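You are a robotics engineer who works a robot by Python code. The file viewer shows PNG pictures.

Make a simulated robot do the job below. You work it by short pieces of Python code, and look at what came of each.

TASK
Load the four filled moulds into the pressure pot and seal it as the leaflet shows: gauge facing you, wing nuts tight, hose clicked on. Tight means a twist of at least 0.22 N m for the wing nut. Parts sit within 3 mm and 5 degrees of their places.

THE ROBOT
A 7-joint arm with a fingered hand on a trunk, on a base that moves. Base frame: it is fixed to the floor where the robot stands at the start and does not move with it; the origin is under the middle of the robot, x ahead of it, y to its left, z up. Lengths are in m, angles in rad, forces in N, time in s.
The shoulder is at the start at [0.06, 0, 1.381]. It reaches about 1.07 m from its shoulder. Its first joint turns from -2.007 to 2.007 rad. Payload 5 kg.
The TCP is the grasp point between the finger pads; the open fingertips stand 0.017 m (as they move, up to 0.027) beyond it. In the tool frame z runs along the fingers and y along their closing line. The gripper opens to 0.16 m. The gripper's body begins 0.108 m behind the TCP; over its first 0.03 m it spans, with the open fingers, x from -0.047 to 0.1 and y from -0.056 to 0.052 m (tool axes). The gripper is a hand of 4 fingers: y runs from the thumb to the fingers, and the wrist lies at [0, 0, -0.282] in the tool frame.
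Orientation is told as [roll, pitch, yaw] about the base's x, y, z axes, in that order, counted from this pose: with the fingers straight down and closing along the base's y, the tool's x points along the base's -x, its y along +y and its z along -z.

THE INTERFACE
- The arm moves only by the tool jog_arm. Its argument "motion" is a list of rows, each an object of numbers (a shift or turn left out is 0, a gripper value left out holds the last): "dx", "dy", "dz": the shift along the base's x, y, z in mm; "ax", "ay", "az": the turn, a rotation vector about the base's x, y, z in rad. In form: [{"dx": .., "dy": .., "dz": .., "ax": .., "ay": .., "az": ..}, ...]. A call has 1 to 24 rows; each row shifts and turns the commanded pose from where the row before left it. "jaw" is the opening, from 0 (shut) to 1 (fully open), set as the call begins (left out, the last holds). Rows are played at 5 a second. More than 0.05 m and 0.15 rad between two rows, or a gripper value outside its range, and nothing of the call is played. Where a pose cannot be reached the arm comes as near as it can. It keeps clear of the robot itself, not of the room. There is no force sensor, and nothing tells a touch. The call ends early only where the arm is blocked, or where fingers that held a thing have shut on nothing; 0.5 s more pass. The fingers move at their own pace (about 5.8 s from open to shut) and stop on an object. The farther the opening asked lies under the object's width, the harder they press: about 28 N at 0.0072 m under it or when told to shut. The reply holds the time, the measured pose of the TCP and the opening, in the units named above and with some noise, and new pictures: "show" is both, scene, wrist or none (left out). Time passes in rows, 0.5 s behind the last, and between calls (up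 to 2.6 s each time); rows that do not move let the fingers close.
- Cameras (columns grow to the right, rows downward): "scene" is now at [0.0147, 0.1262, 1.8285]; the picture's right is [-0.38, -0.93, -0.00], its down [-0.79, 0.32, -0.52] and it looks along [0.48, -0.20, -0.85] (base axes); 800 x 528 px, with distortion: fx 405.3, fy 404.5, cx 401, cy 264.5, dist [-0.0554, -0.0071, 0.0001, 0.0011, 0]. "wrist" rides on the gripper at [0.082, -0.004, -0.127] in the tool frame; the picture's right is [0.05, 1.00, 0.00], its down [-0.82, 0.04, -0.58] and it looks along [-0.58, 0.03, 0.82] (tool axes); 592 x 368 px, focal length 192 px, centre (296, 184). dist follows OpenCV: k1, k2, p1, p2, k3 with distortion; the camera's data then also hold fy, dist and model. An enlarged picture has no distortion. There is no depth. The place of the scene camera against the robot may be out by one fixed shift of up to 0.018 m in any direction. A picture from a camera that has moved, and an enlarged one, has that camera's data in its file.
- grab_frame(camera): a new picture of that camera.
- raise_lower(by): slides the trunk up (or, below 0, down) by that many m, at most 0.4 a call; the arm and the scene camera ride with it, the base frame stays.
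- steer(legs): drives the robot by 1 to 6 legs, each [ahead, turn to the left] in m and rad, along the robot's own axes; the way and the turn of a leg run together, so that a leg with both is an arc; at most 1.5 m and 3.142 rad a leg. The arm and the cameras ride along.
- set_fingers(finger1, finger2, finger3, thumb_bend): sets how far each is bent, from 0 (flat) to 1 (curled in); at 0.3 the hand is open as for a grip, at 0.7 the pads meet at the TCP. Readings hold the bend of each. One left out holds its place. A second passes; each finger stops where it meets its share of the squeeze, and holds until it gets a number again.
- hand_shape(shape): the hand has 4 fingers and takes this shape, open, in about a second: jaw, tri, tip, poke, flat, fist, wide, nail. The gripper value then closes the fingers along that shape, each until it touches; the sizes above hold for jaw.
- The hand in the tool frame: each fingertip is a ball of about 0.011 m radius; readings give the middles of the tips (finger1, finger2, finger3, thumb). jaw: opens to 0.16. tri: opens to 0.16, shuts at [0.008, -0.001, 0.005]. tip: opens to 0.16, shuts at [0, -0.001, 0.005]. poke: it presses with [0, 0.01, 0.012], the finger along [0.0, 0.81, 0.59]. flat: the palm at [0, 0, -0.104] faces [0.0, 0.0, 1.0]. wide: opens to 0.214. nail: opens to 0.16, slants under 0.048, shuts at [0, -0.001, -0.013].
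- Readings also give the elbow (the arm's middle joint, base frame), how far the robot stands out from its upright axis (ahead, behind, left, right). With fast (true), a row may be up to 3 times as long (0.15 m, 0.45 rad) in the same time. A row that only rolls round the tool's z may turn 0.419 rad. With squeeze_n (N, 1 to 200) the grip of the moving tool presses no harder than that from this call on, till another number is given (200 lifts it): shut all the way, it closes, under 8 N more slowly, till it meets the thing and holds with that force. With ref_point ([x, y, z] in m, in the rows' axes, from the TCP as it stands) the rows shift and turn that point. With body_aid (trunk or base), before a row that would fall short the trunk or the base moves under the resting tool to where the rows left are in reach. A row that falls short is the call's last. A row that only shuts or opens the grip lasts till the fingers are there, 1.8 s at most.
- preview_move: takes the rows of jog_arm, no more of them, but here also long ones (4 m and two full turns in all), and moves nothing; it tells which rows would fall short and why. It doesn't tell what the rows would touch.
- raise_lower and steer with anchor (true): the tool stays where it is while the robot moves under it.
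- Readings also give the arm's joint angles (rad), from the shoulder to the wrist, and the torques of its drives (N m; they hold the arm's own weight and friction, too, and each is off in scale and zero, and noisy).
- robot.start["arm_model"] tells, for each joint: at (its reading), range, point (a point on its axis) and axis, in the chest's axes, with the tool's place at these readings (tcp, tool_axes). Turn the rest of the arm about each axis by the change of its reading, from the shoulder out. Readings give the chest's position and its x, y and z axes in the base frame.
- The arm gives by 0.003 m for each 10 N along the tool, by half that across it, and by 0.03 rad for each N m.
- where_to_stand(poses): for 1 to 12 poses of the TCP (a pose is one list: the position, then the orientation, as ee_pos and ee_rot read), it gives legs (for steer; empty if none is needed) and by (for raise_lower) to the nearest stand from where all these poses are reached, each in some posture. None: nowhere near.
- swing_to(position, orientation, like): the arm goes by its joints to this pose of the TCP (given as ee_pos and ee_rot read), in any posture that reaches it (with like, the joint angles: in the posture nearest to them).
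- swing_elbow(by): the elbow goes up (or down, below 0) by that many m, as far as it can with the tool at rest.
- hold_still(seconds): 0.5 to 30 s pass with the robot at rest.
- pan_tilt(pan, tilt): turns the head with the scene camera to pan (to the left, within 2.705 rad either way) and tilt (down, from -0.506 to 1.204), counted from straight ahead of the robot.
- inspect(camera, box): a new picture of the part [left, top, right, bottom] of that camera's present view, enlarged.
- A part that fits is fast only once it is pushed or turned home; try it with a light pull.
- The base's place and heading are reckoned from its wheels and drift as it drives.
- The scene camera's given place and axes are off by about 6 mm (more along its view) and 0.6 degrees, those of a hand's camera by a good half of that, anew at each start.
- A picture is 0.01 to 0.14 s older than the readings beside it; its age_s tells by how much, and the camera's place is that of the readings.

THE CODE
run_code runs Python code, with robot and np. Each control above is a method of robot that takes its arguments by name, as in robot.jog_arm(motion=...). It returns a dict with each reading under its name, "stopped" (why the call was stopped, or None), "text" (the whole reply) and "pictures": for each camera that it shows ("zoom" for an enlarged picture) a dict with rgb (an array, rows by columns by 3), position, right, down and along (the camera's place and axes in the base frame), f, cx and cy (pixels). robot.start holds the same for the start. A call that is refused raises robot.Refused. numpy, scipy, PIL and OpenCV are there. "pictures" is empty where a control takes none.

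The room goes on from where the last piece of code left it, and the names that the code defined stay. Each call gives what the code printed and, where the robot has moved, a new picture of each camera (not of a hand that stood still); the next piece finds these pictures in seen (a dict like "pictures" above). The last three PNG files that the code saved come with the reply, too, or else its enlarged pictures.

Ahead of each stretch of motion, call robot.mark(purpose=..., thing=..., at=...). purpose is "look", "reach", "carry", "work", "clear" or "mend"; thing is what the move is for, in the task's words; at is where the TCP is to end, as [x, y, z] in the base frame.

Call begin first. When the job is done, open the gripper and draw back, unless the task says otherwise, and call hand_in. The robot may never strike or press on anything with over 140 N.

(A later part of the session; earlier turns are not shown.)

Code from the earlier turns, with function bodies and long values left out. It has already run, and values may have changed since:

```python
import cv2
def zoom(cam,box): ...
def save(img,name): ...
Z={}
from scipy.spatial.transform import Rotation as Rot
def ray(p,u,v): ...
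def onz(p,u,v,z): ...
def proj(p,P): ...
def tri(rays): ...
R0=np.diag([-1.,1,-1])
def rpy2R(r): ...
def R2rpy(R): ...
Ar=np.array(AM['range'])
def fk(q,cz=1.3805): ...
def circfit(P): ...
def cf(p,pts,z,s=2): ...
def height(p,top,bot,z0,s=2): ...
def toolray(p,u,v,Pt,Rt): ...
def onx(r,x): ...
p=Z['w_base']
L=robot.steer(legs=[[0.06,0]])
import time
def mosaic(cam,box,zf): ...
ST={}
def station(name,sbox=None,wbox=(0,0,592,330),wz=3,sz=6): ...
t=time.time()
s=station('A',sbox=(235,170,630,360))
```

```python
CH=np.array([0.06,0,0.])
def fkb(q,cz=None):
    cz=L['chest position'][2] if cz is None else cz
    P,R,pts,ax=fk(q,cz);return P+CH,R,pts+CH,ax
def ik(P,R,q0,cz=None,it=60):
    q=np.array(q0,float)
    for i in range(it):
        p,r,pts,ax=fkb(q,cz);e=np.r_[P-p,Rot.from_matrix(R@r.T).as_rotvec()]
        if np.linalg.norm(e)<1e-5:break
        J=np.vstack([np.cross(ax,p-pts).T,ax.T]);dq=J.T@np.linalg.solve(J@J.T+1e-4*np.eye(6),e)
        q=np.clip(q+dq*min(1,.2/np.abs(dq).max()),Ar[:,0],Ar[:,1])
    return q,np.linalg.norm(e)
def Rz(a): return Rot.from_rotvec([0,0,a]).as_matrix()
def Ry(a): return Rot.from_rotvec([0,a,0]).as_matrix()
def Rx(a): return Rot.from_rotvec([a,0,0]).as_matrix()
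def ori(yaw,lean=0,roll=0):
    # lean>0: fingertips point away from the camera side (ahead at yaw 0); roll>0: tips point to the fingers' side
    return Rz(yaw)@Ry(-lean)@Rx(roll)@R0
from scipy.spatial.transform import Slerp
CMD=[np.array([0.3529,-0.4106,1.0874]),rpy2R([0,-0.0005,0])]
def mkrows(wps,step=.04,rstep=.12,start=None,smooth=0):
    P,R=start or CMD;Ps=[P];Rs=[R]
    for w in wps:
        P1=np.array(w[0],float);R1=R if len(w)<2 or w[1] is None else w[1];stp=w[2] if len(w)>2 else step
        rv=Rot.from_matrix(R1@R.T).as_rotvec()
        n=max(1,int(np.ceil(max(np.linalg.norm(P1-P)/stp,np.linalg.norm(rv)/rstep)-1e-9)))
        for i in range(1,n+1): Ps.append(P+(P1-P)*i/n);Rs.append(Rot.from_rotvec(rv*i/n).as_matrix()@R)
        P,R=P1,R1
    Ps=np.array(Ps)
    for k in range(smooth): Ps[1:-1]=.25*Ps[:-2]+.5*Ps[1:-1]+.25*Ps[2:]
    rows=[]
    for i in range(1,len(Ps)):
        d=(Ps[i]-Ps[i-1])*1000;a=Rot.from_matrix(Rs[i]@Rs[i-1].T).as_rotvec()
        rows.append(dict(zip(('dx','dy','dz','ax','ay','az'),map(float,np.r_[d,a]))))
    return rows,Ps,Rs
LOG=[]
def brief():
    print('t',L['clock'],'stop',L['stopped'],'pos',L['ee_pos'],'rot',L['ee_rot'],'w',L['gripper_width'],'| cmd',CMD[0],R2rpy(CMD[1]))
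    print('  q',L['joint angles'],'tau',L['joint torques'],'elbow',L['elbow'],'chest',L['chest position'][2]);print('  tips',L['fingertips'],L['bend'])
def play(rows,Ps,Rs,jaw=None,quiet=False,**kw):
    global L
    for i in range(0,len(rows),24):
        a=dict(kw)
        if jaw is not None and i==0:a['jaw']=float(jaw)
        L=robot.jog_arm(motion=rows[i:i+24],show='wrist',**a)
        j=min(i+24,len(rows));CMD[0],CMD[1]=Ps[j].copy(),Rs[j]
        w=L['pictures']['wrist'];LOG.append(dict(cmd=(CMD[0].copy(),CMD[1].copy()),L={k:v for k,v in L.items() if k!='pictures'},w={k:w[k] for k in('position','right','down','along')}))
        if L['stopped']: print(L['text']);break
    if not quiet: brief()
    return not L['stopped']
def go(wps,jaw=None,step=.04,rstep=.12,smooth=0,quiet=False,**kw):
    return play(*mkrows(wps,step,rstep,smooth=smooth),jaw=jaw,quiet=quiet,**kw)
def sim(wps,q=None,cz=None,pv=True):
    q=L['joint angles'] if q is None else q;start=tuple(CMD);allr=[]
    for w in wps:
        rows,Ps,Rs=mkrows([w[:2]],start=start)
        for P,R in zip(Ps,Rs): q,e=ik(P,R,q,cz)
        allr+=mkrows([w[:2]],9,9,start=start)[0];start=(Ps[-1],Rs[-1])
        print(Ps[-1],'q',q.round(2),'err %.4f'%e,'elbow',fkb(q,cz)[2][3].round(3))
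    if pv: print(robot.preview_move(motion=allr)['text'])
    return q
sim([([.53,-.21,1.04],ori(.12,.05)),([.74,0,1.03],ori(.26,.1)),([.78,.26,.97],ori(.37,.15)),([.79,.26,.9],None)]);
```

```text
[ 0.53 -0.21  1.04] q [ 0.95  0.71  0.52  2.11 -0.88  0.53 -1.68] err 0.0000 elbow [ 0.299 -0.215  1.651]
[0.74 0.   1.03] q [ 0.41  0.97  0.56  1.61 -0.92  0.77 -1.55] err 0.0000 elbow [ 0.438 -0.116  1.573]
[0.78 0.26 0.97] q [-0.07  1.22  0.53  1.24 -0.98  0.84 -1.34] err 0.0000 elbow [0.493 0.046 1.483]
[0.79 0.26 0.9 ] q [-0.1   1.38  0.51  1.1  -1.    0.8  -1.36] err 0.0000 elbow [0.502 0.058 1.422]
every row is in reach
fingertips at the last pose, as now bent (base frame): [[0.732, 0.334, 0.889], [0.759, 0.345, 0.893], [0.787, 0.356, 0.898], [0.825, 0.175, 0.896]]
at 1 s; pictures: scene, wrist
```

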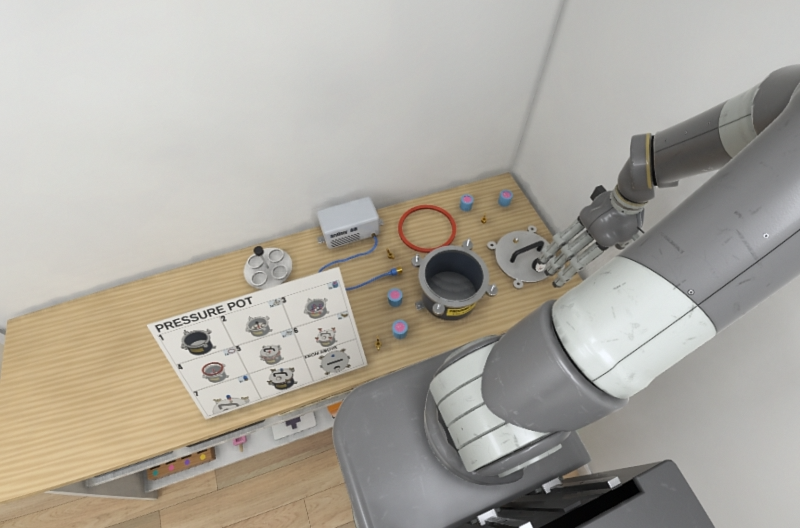

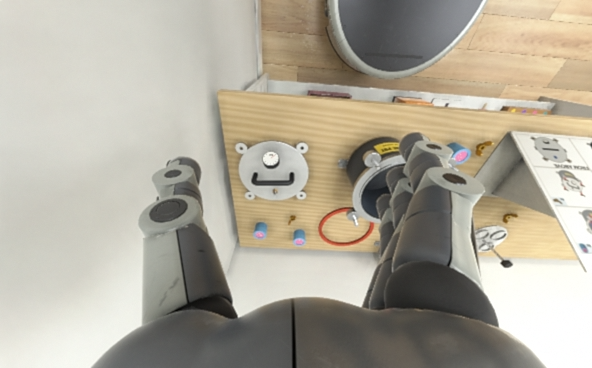

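```python
robot.mark(purpose='reach',thing='rack',at=[0.79,0.26,0.90])
go([([.55,-.21,1.04],ori(.12,.05))],jaw=.75)
s=station('B',sbox=(330,150,580,340))
save(s['w']['rgb'],'a.png');save(s['s']['rgb'],'b.png')
for k in 'ws': print({a:b for a,b in s[k].items() if a!='rgb'},s[k]['rgb'].shape)
print(LOG[-1]['w'])
```

```text
t 3.5 stop None pos [0.5479, -0.2097, 1.0387] rot [-0.004, -0.044, 0.118] w 0.1184 | cmd [ 0.55 -0.21  1.04] [ 0.   -0.05  0.12]
  q [0.909, 0.731, 0.513, 2.063, -0.867, 0.56, -1.691] tau [-0.8, -22.65, 9.9, -3.71, 0.46, -0.34, 0.2] elbow [0.3124, -0.2145, 1.6442] chest 1.3796
  tips [[0.0297, 0.0692, 0.0064], [0.0005, 0.0696, 0.0065], [-0.0305, 0.0704, 0.0058], [-0.0001, -0.0725, 0.0037]] [0.4, 0.4, 0.4, 0.41]
{'position': array([ 0.4621, -0.2234,  1.1628]), 'right': array([-0.167 ,  0.9859, -0.0095]), 'down': array([0.7783, 0.1377, 0.6126]), 'along': array([ 0.6053,  0.0949, -0.7904]), 'f': 576.5999999999999, 'cx': 888, 'cy': 552, 'cam': 'wrist'} (989, 1775, 3)
{'position': array([0.0759, 0.127 , 1.8285]), 'right': array([-0.3753, -0.9269,  0.0002]), 'down': array([-0.7917,  0.3204, -0.5202]), 'along': array([ 0.4821, -0.1953, -0.8541]), 'f': 2431.8, 'cx': 434, 'cy': 699, 'cam': 'scene'} (1159, 1525, 3)
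{'position': array([ 0.4621, -0.2234,  1.1628]), 'right': array([-0.167 ,  0.9859, -0.0095]), 'down': array([0.7783, 0.1377, 0.6126]), 'along': array([ 0.6053,  0.0949, -0.7904])}
at 3 s; pictures: scene, wrist, a.png, b.png
```

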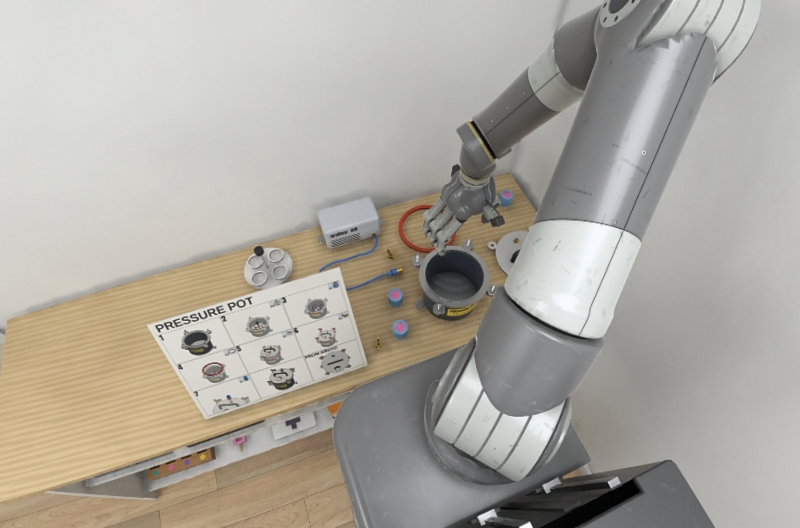

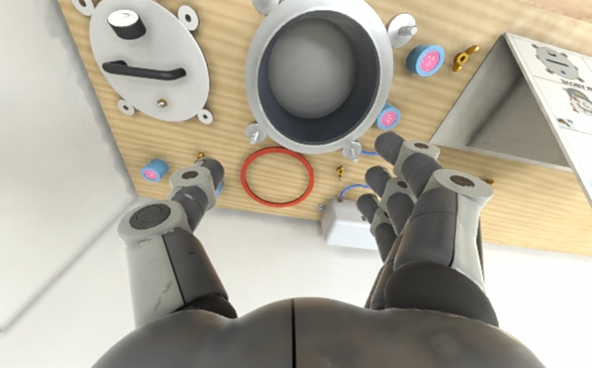

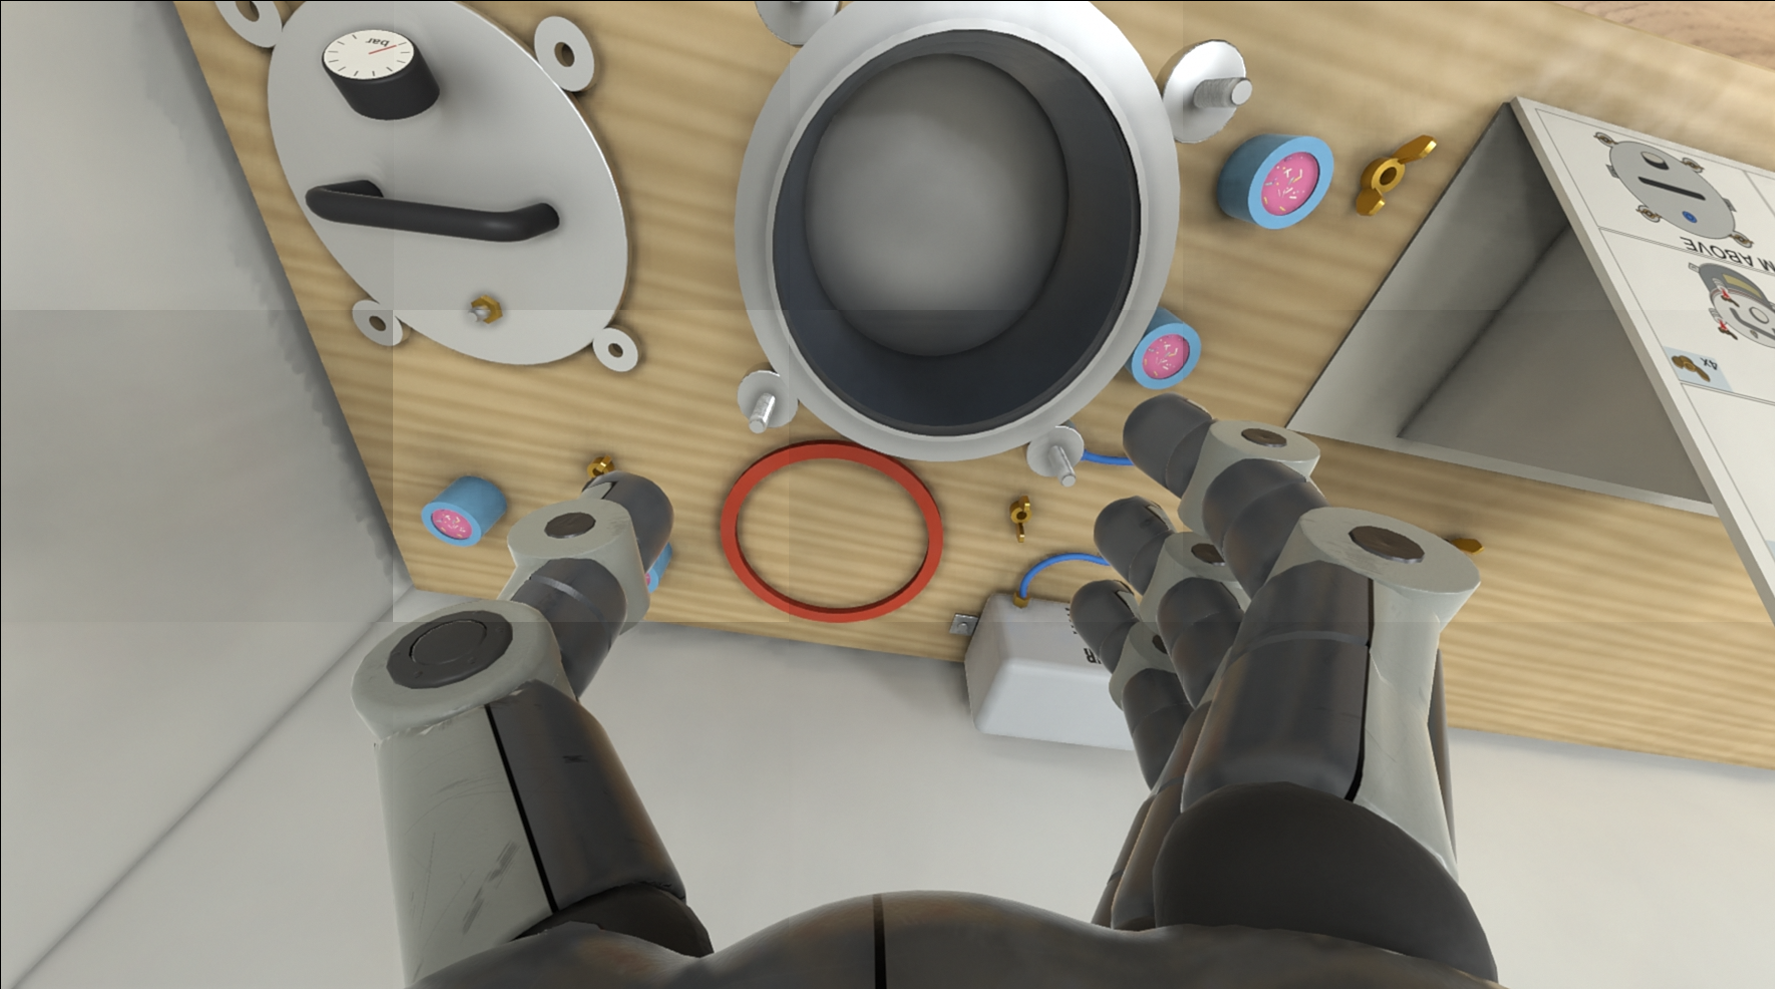

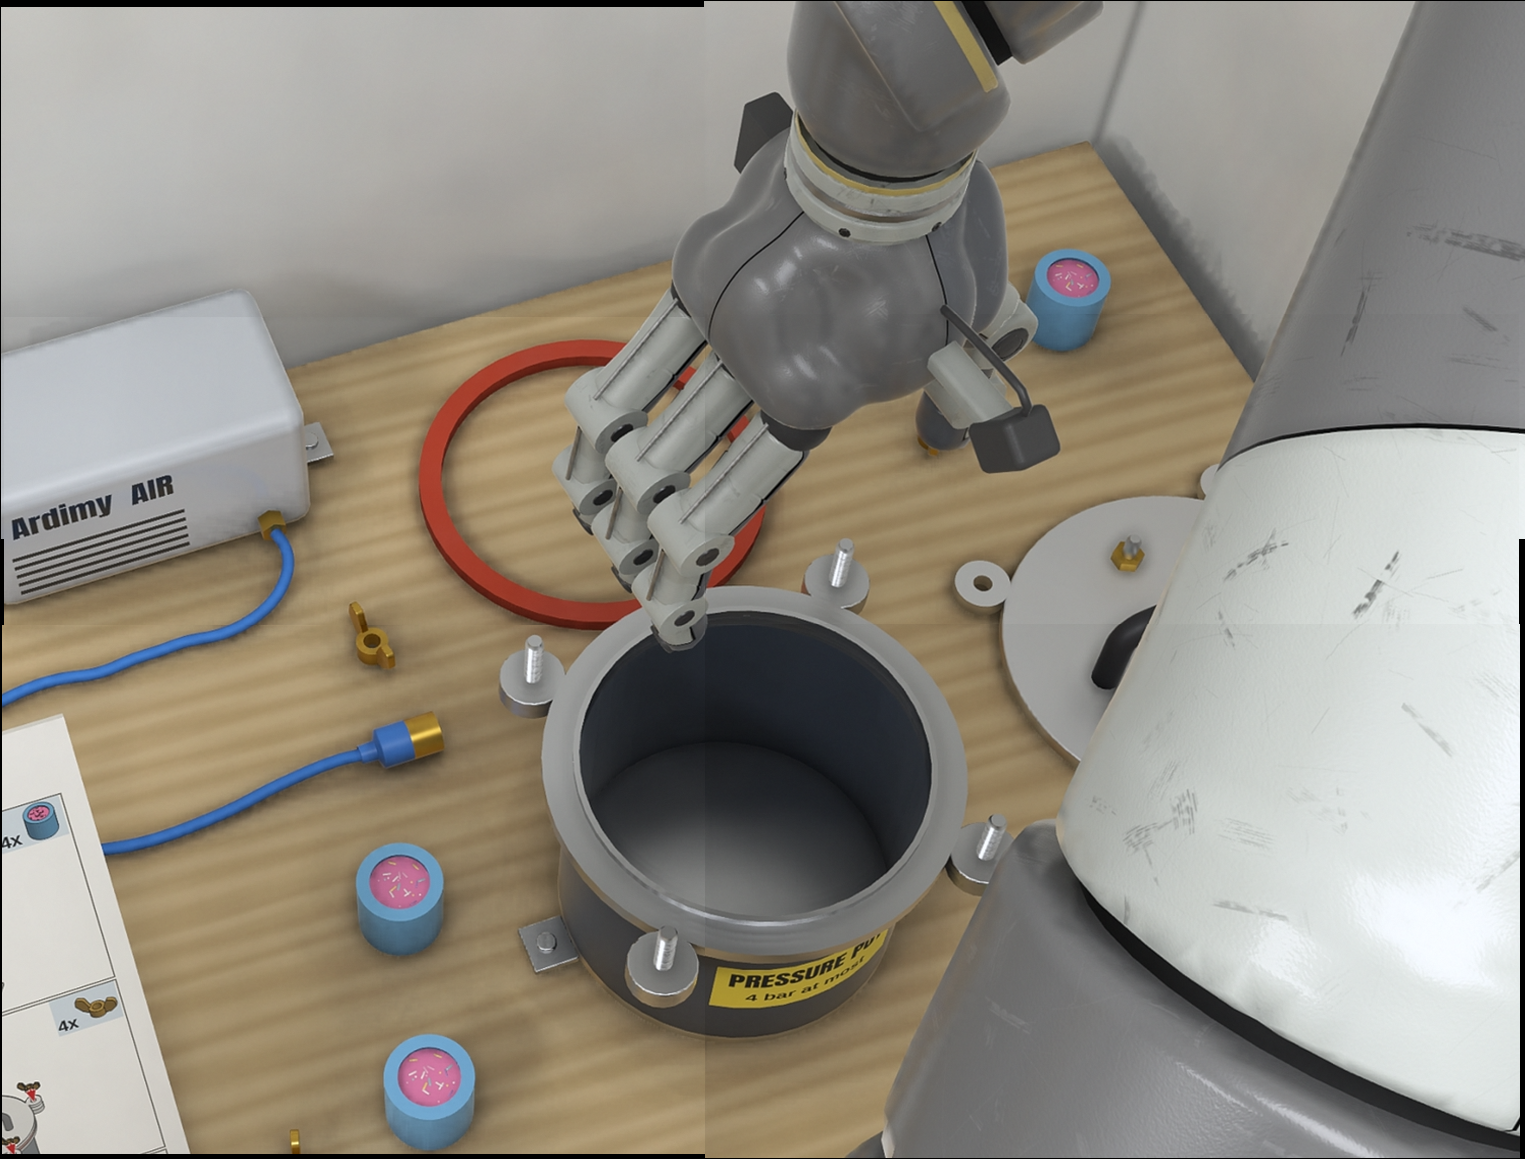

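```python
go([([.74,0.0,1.01],ori(.26,.1))],jaw=.5)
s=station('C',sbox=(240,130,520,300))
save(s['w']['rgb'],'a.png');save(s['s']['rgb'],'b.png')
```

```text
t 5.7 stop None pos [0.7403, -0.0004, 1.0074] rot [-0.002, -0.099, 0.255] w 0.0801 | cmd [0.74 0.   1.01] [ 0.   -0.1   0.26]
  q [0.393, 1.002, 0.534, 1.604, -0.922, 0.74, -1.524] tau [-0.83, -28.31, 13.32, -5.23, 0.63, -0.32, 0.24] elbow [0.4468, -0.1123, 1.5642] chest 1.3793
  tips [[0.0301, 0.05, 0.0065], [-0.0001, 0.0502, 0.006], [-0.0292, 0.0498, 0.0058], [-0.0007, -0.0532, 0.0037]] [0.5, 0.5, 0.5, 0.49]
at 6 s; pictures: scene, wrist, a.png, b.png
```

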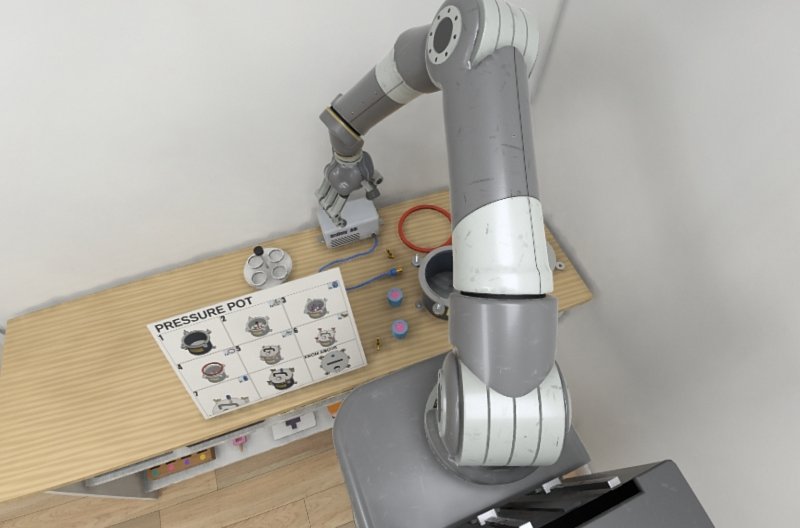

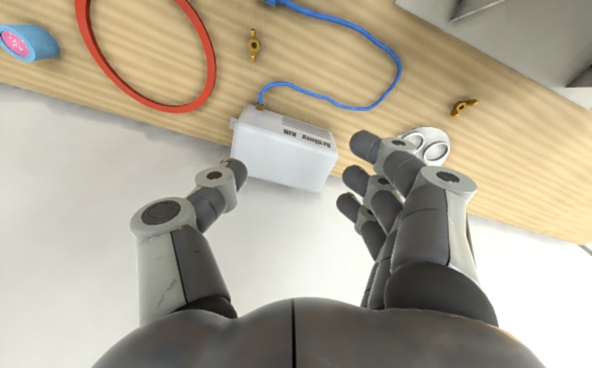

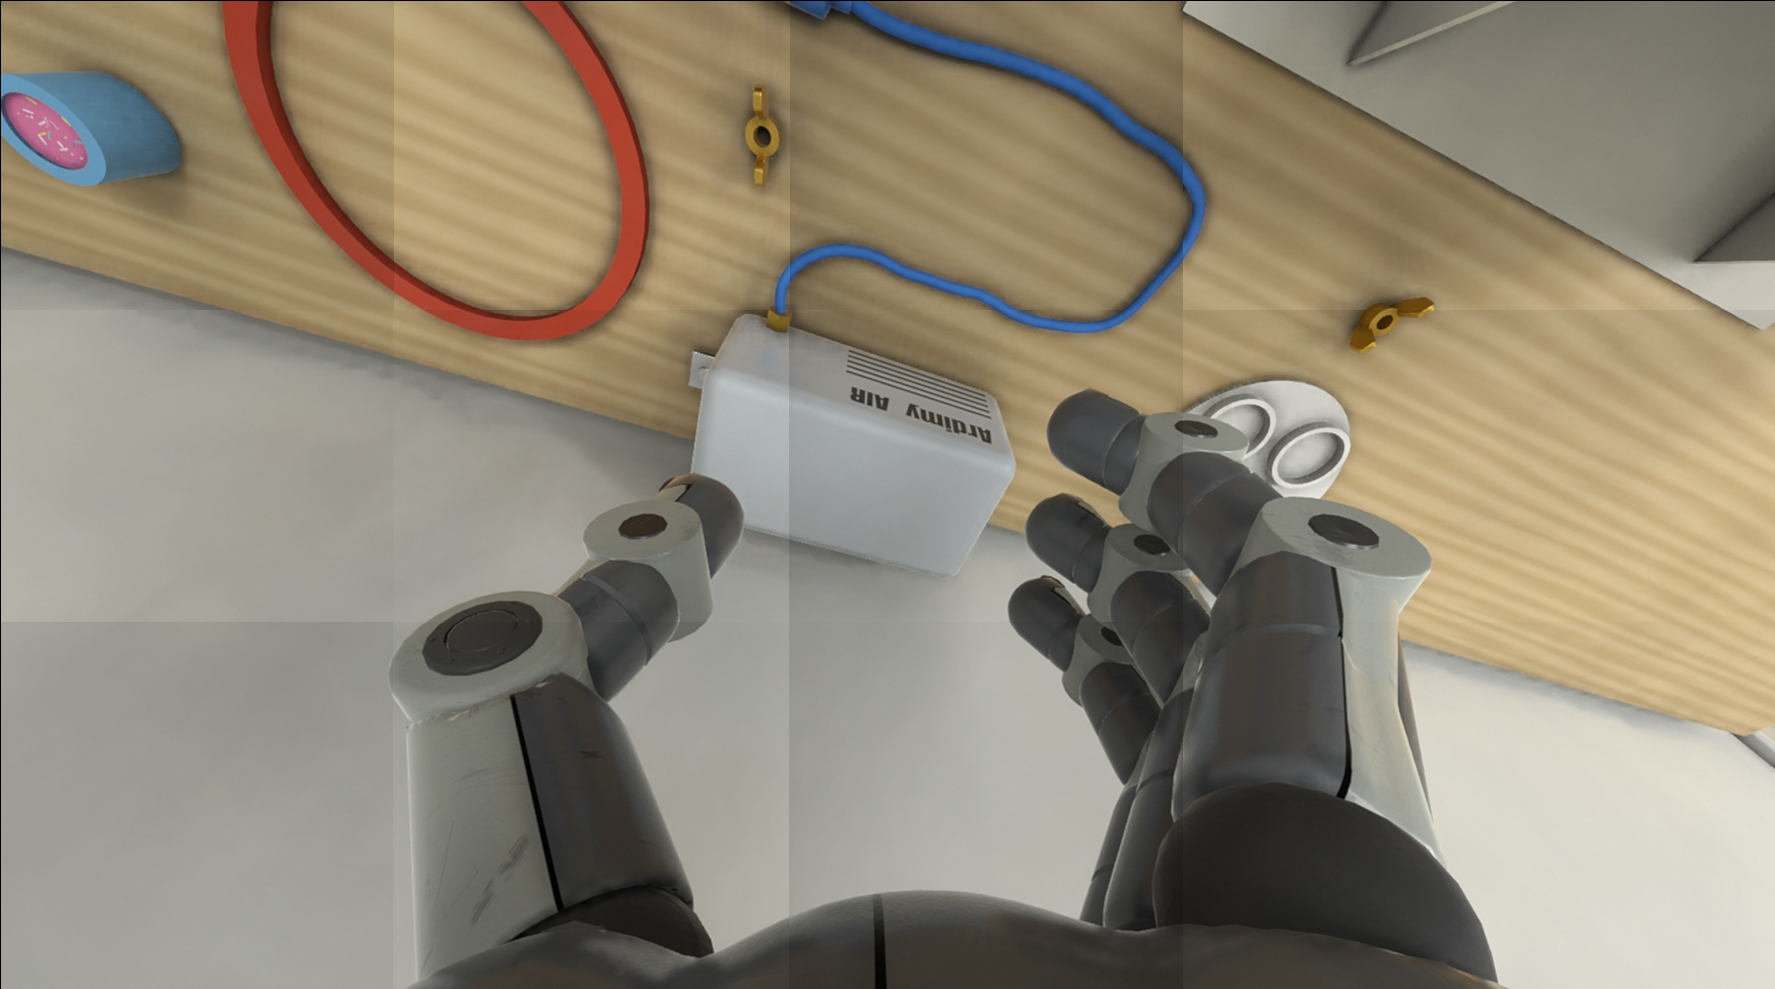

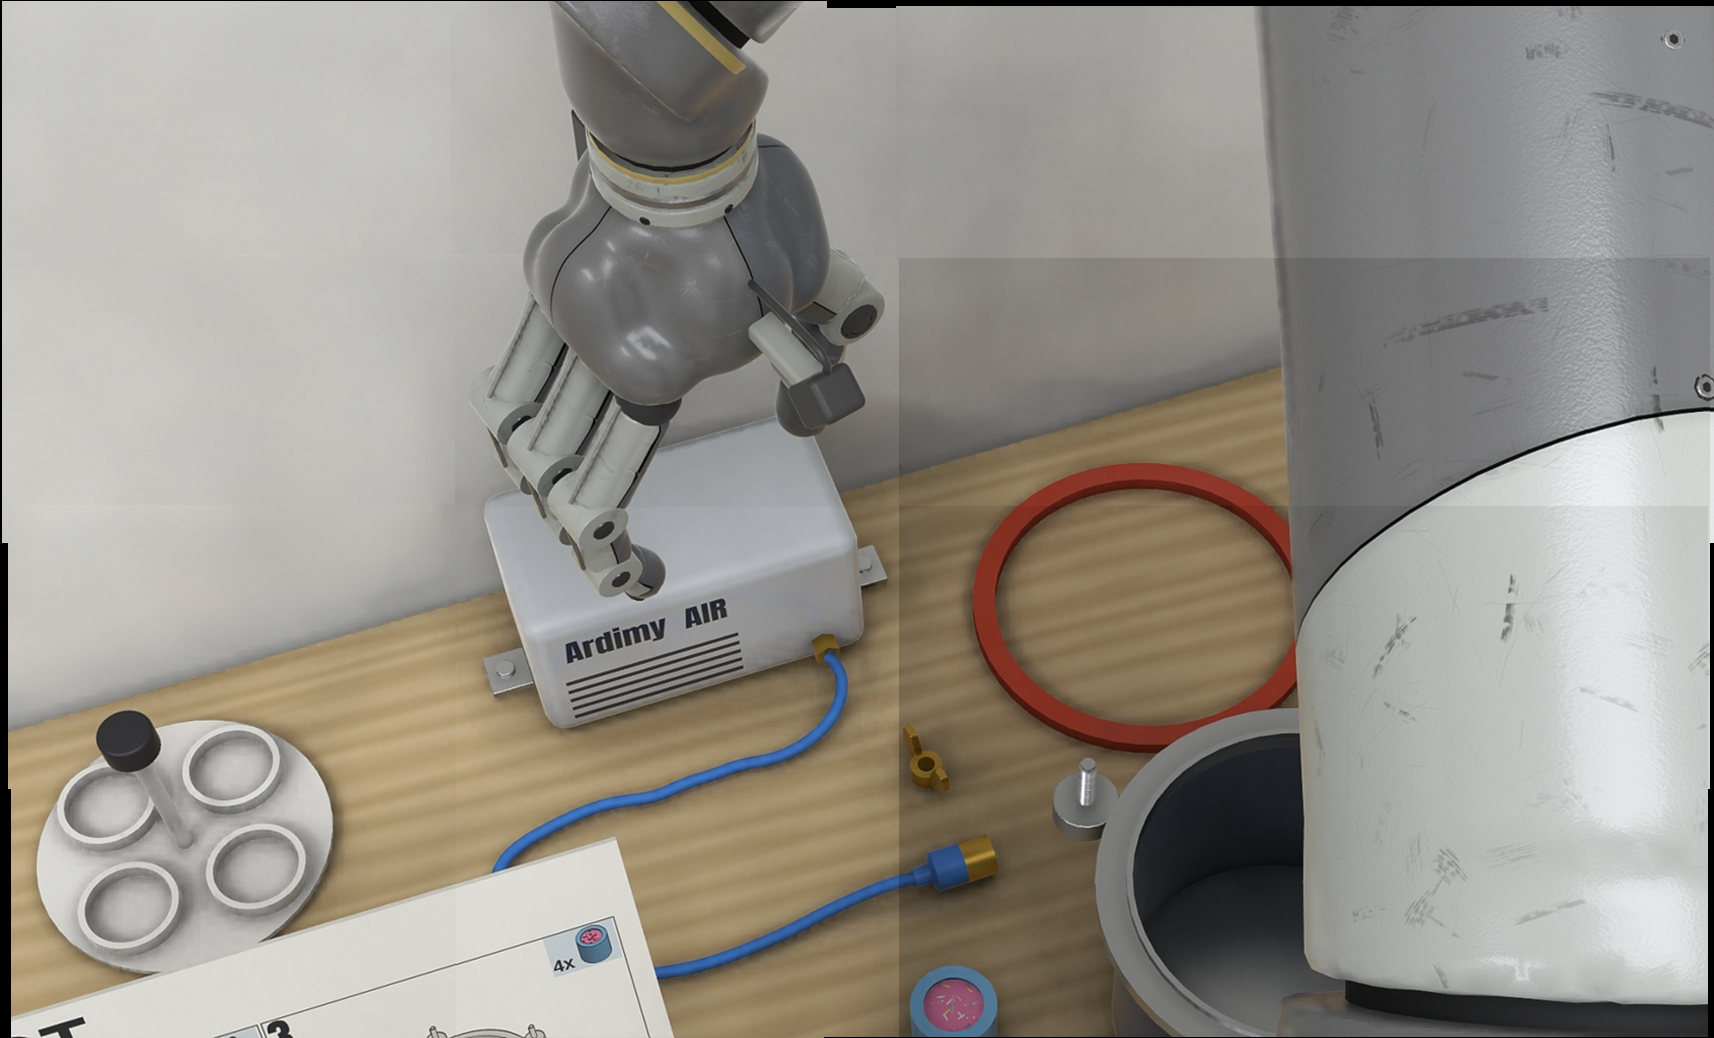

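```python
go([([.775,0.2,.975],ori(.35,.14)),([.785,0.26,.945],ori(.37,.15))],jaw=.3,smooth=1)
s=station('D',sbox=(180,150,420,300))
save(s['w']['rgb'],'a.png');save(s['s']['rgb'],'b.png')
```

```text
t 7.8 stop None pos [0.7848, 0.2658, 0.9443] rot [0.0, -0.145, 0.364] w 0.0488 | cmd [0.785 0.26  0.945] [-0.   -0.15  0.37]
  q [-0.094, 1.278, 0.513, 1.178, -0.976, 0.836, -1.354] tau [-0.02, -32.8, 11.96, -6.56, 0.2, -0.4, 0.19] elbow [0.4982, 0.0568, 1.4617] chest 1.3811
  tips [[0.0297, 0.0347, 0.0057], [-0.0004, 0.0344, 0.0067], [-0.0303, 0.0347, 0.0061], [0.0001, -0.0355, 0.0036]] [0.58, 0.58, 0.58, 0.58]
at 8 s; pictures: scene, wrist, a.png, b.png
```

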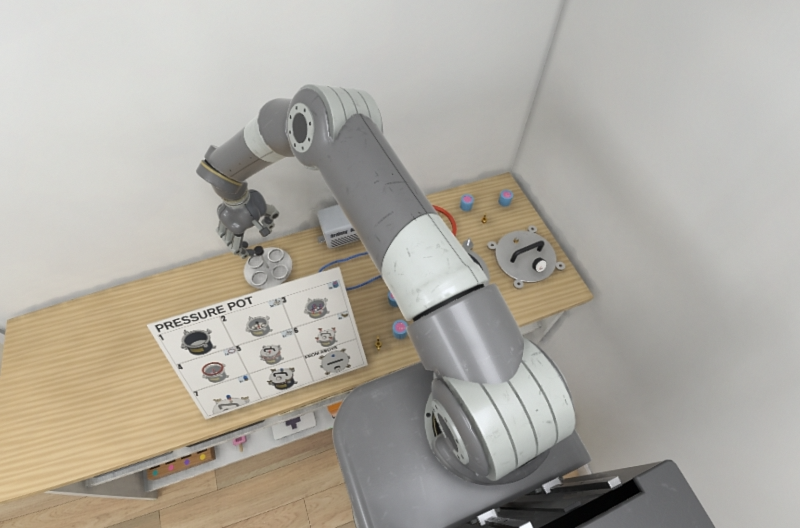

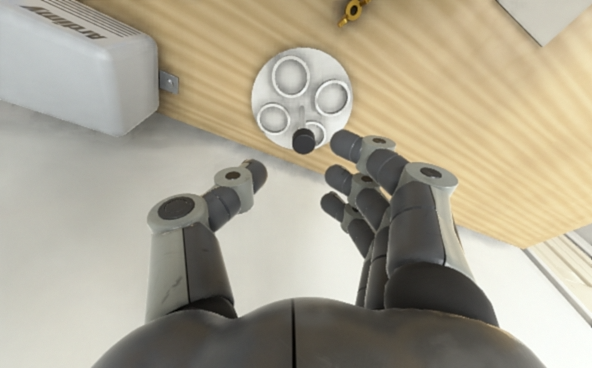

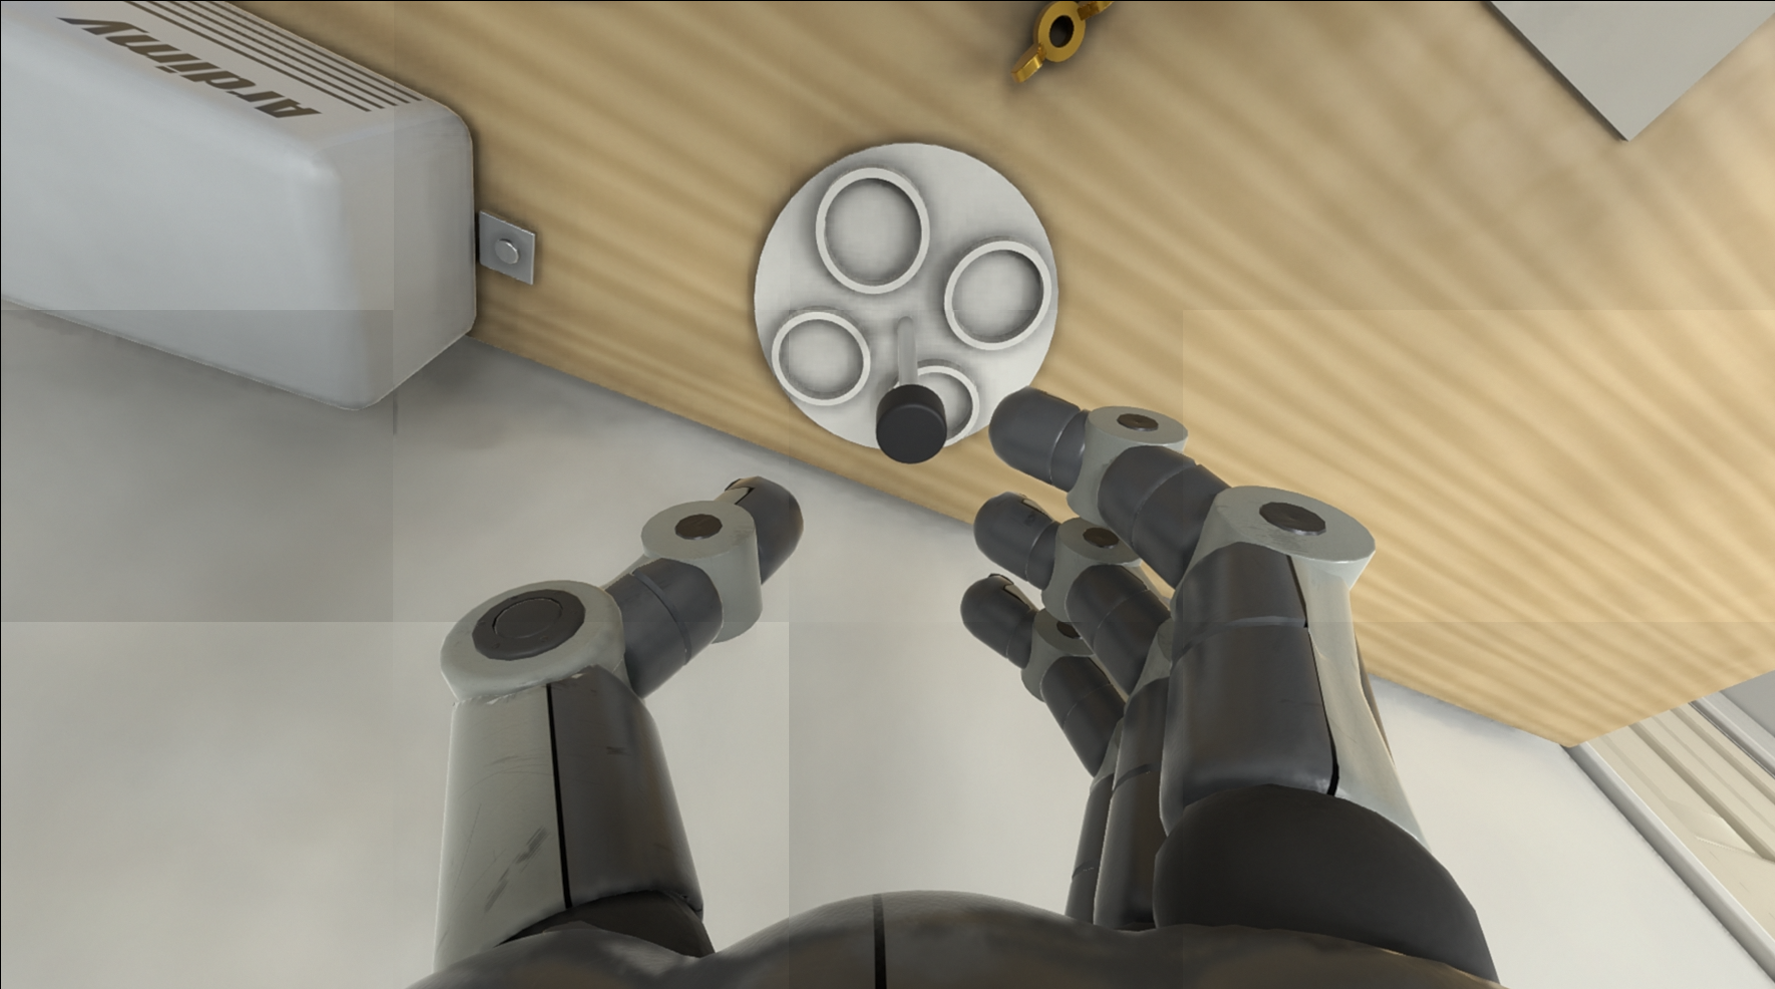

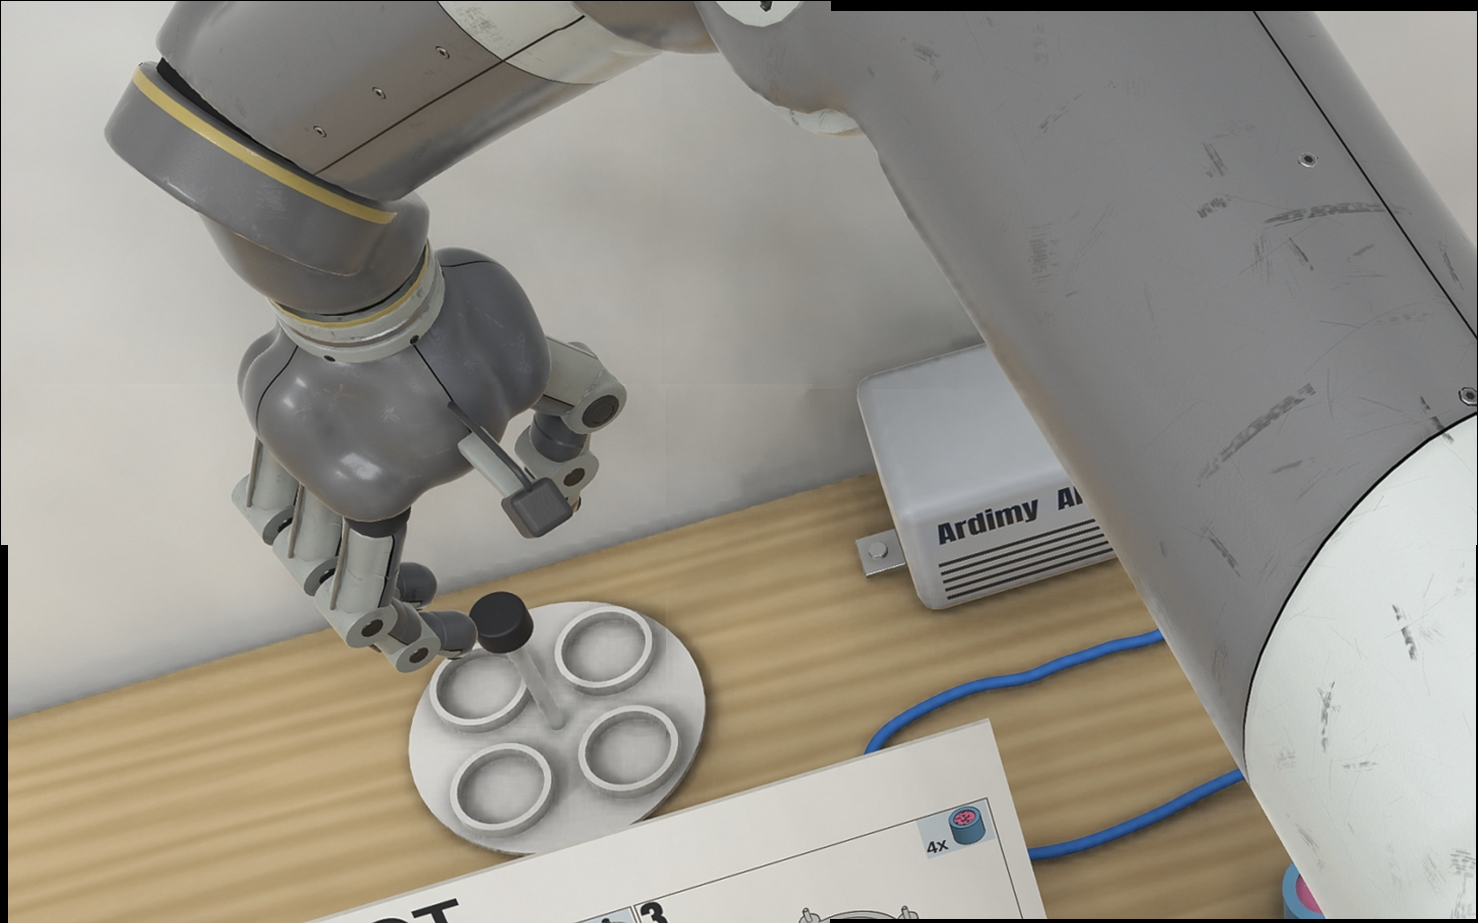

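```python
def camR(p): 
    M=np.c_[p['right'],p['down'],p['along']];u,_,vt=np.linalg.svd(M);return u@vt
for k,s in ST.items():
    Rt=rpy2R(s['L']['ee_rot']);Pt=np.array(s['L']['ee_pos'])
    pf,rf,_,_=fkb(s['L']['joint angles'],1.3805)
    print(k,Rt.T@(s['w']['position']-Pt),Rot.from_matrix(Rt.T@camR(s['w'])).as_rotvec(),'fk-ee',pf-Pt,Rot.from_matrix(rf@Rt.T).as_rotvec(),s['s']['position'],s['s']['along'])
w=robot.grab_frame(camera='wrist')['pictures']['wrist'];print(w['position'],w['along'],ST['D']['w']['position'],ST['D']['w']['along'],seen['wrist']['position'])
```

```text
A [ 0.081  -0.0051 -0.1251] [-0.4912 -0.4652  1.468 ] fk-ee [-0.0008  0.0007 -0.0015] [ 0.0006  0.0014 -0.0009] [0.0748 0.1265 1.8286] [ 0.4825 -0.1951 -0.8539]
B [ 0.0813 -0.004  -0.1278] [-0.4883 -0.4693  1.4674] fk-ee [-0.0006  0.0002  0.0007] [-0.0023  0.     -0.0011] [0.0759 0.127  1.8285] [ 0.4821 -0.1953 -0.8541]
C [ 0.0823 -0.0047 -0.1285] [-0.4926 -0.4647  1.4672] fk-ee [-0.0012  0.0012  0.0009] [0.0018 0.0001 0.004 ] [0.076  0.1264 1.8282] [ 0.482  -0.1951 -0.8542]
D [ 0.0815 -0.0054 -0.1271] [-0.4905 -0.4666  1.4666] fk-ee [-0.0008 -0.0015 -0.0002] [-0.0014  0.0011  0.0004] [0.076  0.1268 1.8277] [ 0.482  -0.1953 -0.8541]
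[0.6942 0.2255 1.0583] [ 0.6329  0.2726 -0.7247] [0.6942 0.2255 1.0583] [ 0.6329  0.2726 -0.7247] [0.6942 0.2255 1.0583]
at 8 s; pictures: none, as the robot has not moved
```

```python
def crop(p,box,scale=1):
    x0,y0,x1,y1=[int(v) for v in box];x0=max(x0,0);y0=max(y0,0)
    d=dict(p);d['rgb']=cv2.resize(p['rgb'][y0:y1,x0:x1],None,fx=scale,fy=scale,interpolation=cv2.INTER_CUBIC if scale>=1 else cv2.INTER_AREA);d['f']=p['f']*scale;d['cx']=(p['cx']-x0)*scale;d['cy']=(p['cy']-y0)*scale;return d
s=station('D2',wbox=(200,0,460,230),wz=6)
print({a:b for a,b in s['w'].items() if a!='rgb'})
print(proj(s['w'],onz(ST['D']['w'],872,230,.81)),proj(s['w'],onz(ST['D']['w'],1062,31,.81)))
save(s['w']['rgb'],'a.png')
print(robot.preview_move(motion=[{'dx':0}])['text'])
Rt=rpy2R(L['ee_rot']);print(np.array(L['ee_pos'])+np.array(L['fingertips'])@Rt.T, CMD[0]+np.array(L['fingertips'])@CMD[1].T)
```

```text
{'position': array([0.6942, 0.2255, 1.0583]), 'right': array([-0.4034,  0.915 , -0.0081]), 'down': array([0.6608, 0.2974, 0.689 ]), 'along': array([ 0.6329,  0.2726, -0.7247]), 'f': 1153.1999999999998, 'cx': 581, 'cy': 1104, 'cam': 'wrist'}
[[549.0042 460.1337]] [[928.9916  62.2299]]
every row is in reach
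fingertips at the last pose, as now bent (base frame): [[0.746, 0.283, 0.935], [0.773, 0.293, 0.94], [0.801, 0.304, 0.944], [0.799, 0.227, 0.942]]
[[0.7458 0.2881 0.9344]
 [0.7738 0.2984 0.9377]
 [0.8013 0.3092 0.9426]
 [0.7978 0.2328 0.9407]] [[0.7459 0.282  0.9349]
 [0.7739 0.2926 0.9384]
 [0.8012 0.3035 0.9435]
 [0.7982 0.2271 0.9414]]
at 8 s; pictures: scene, wrist, a.png
```

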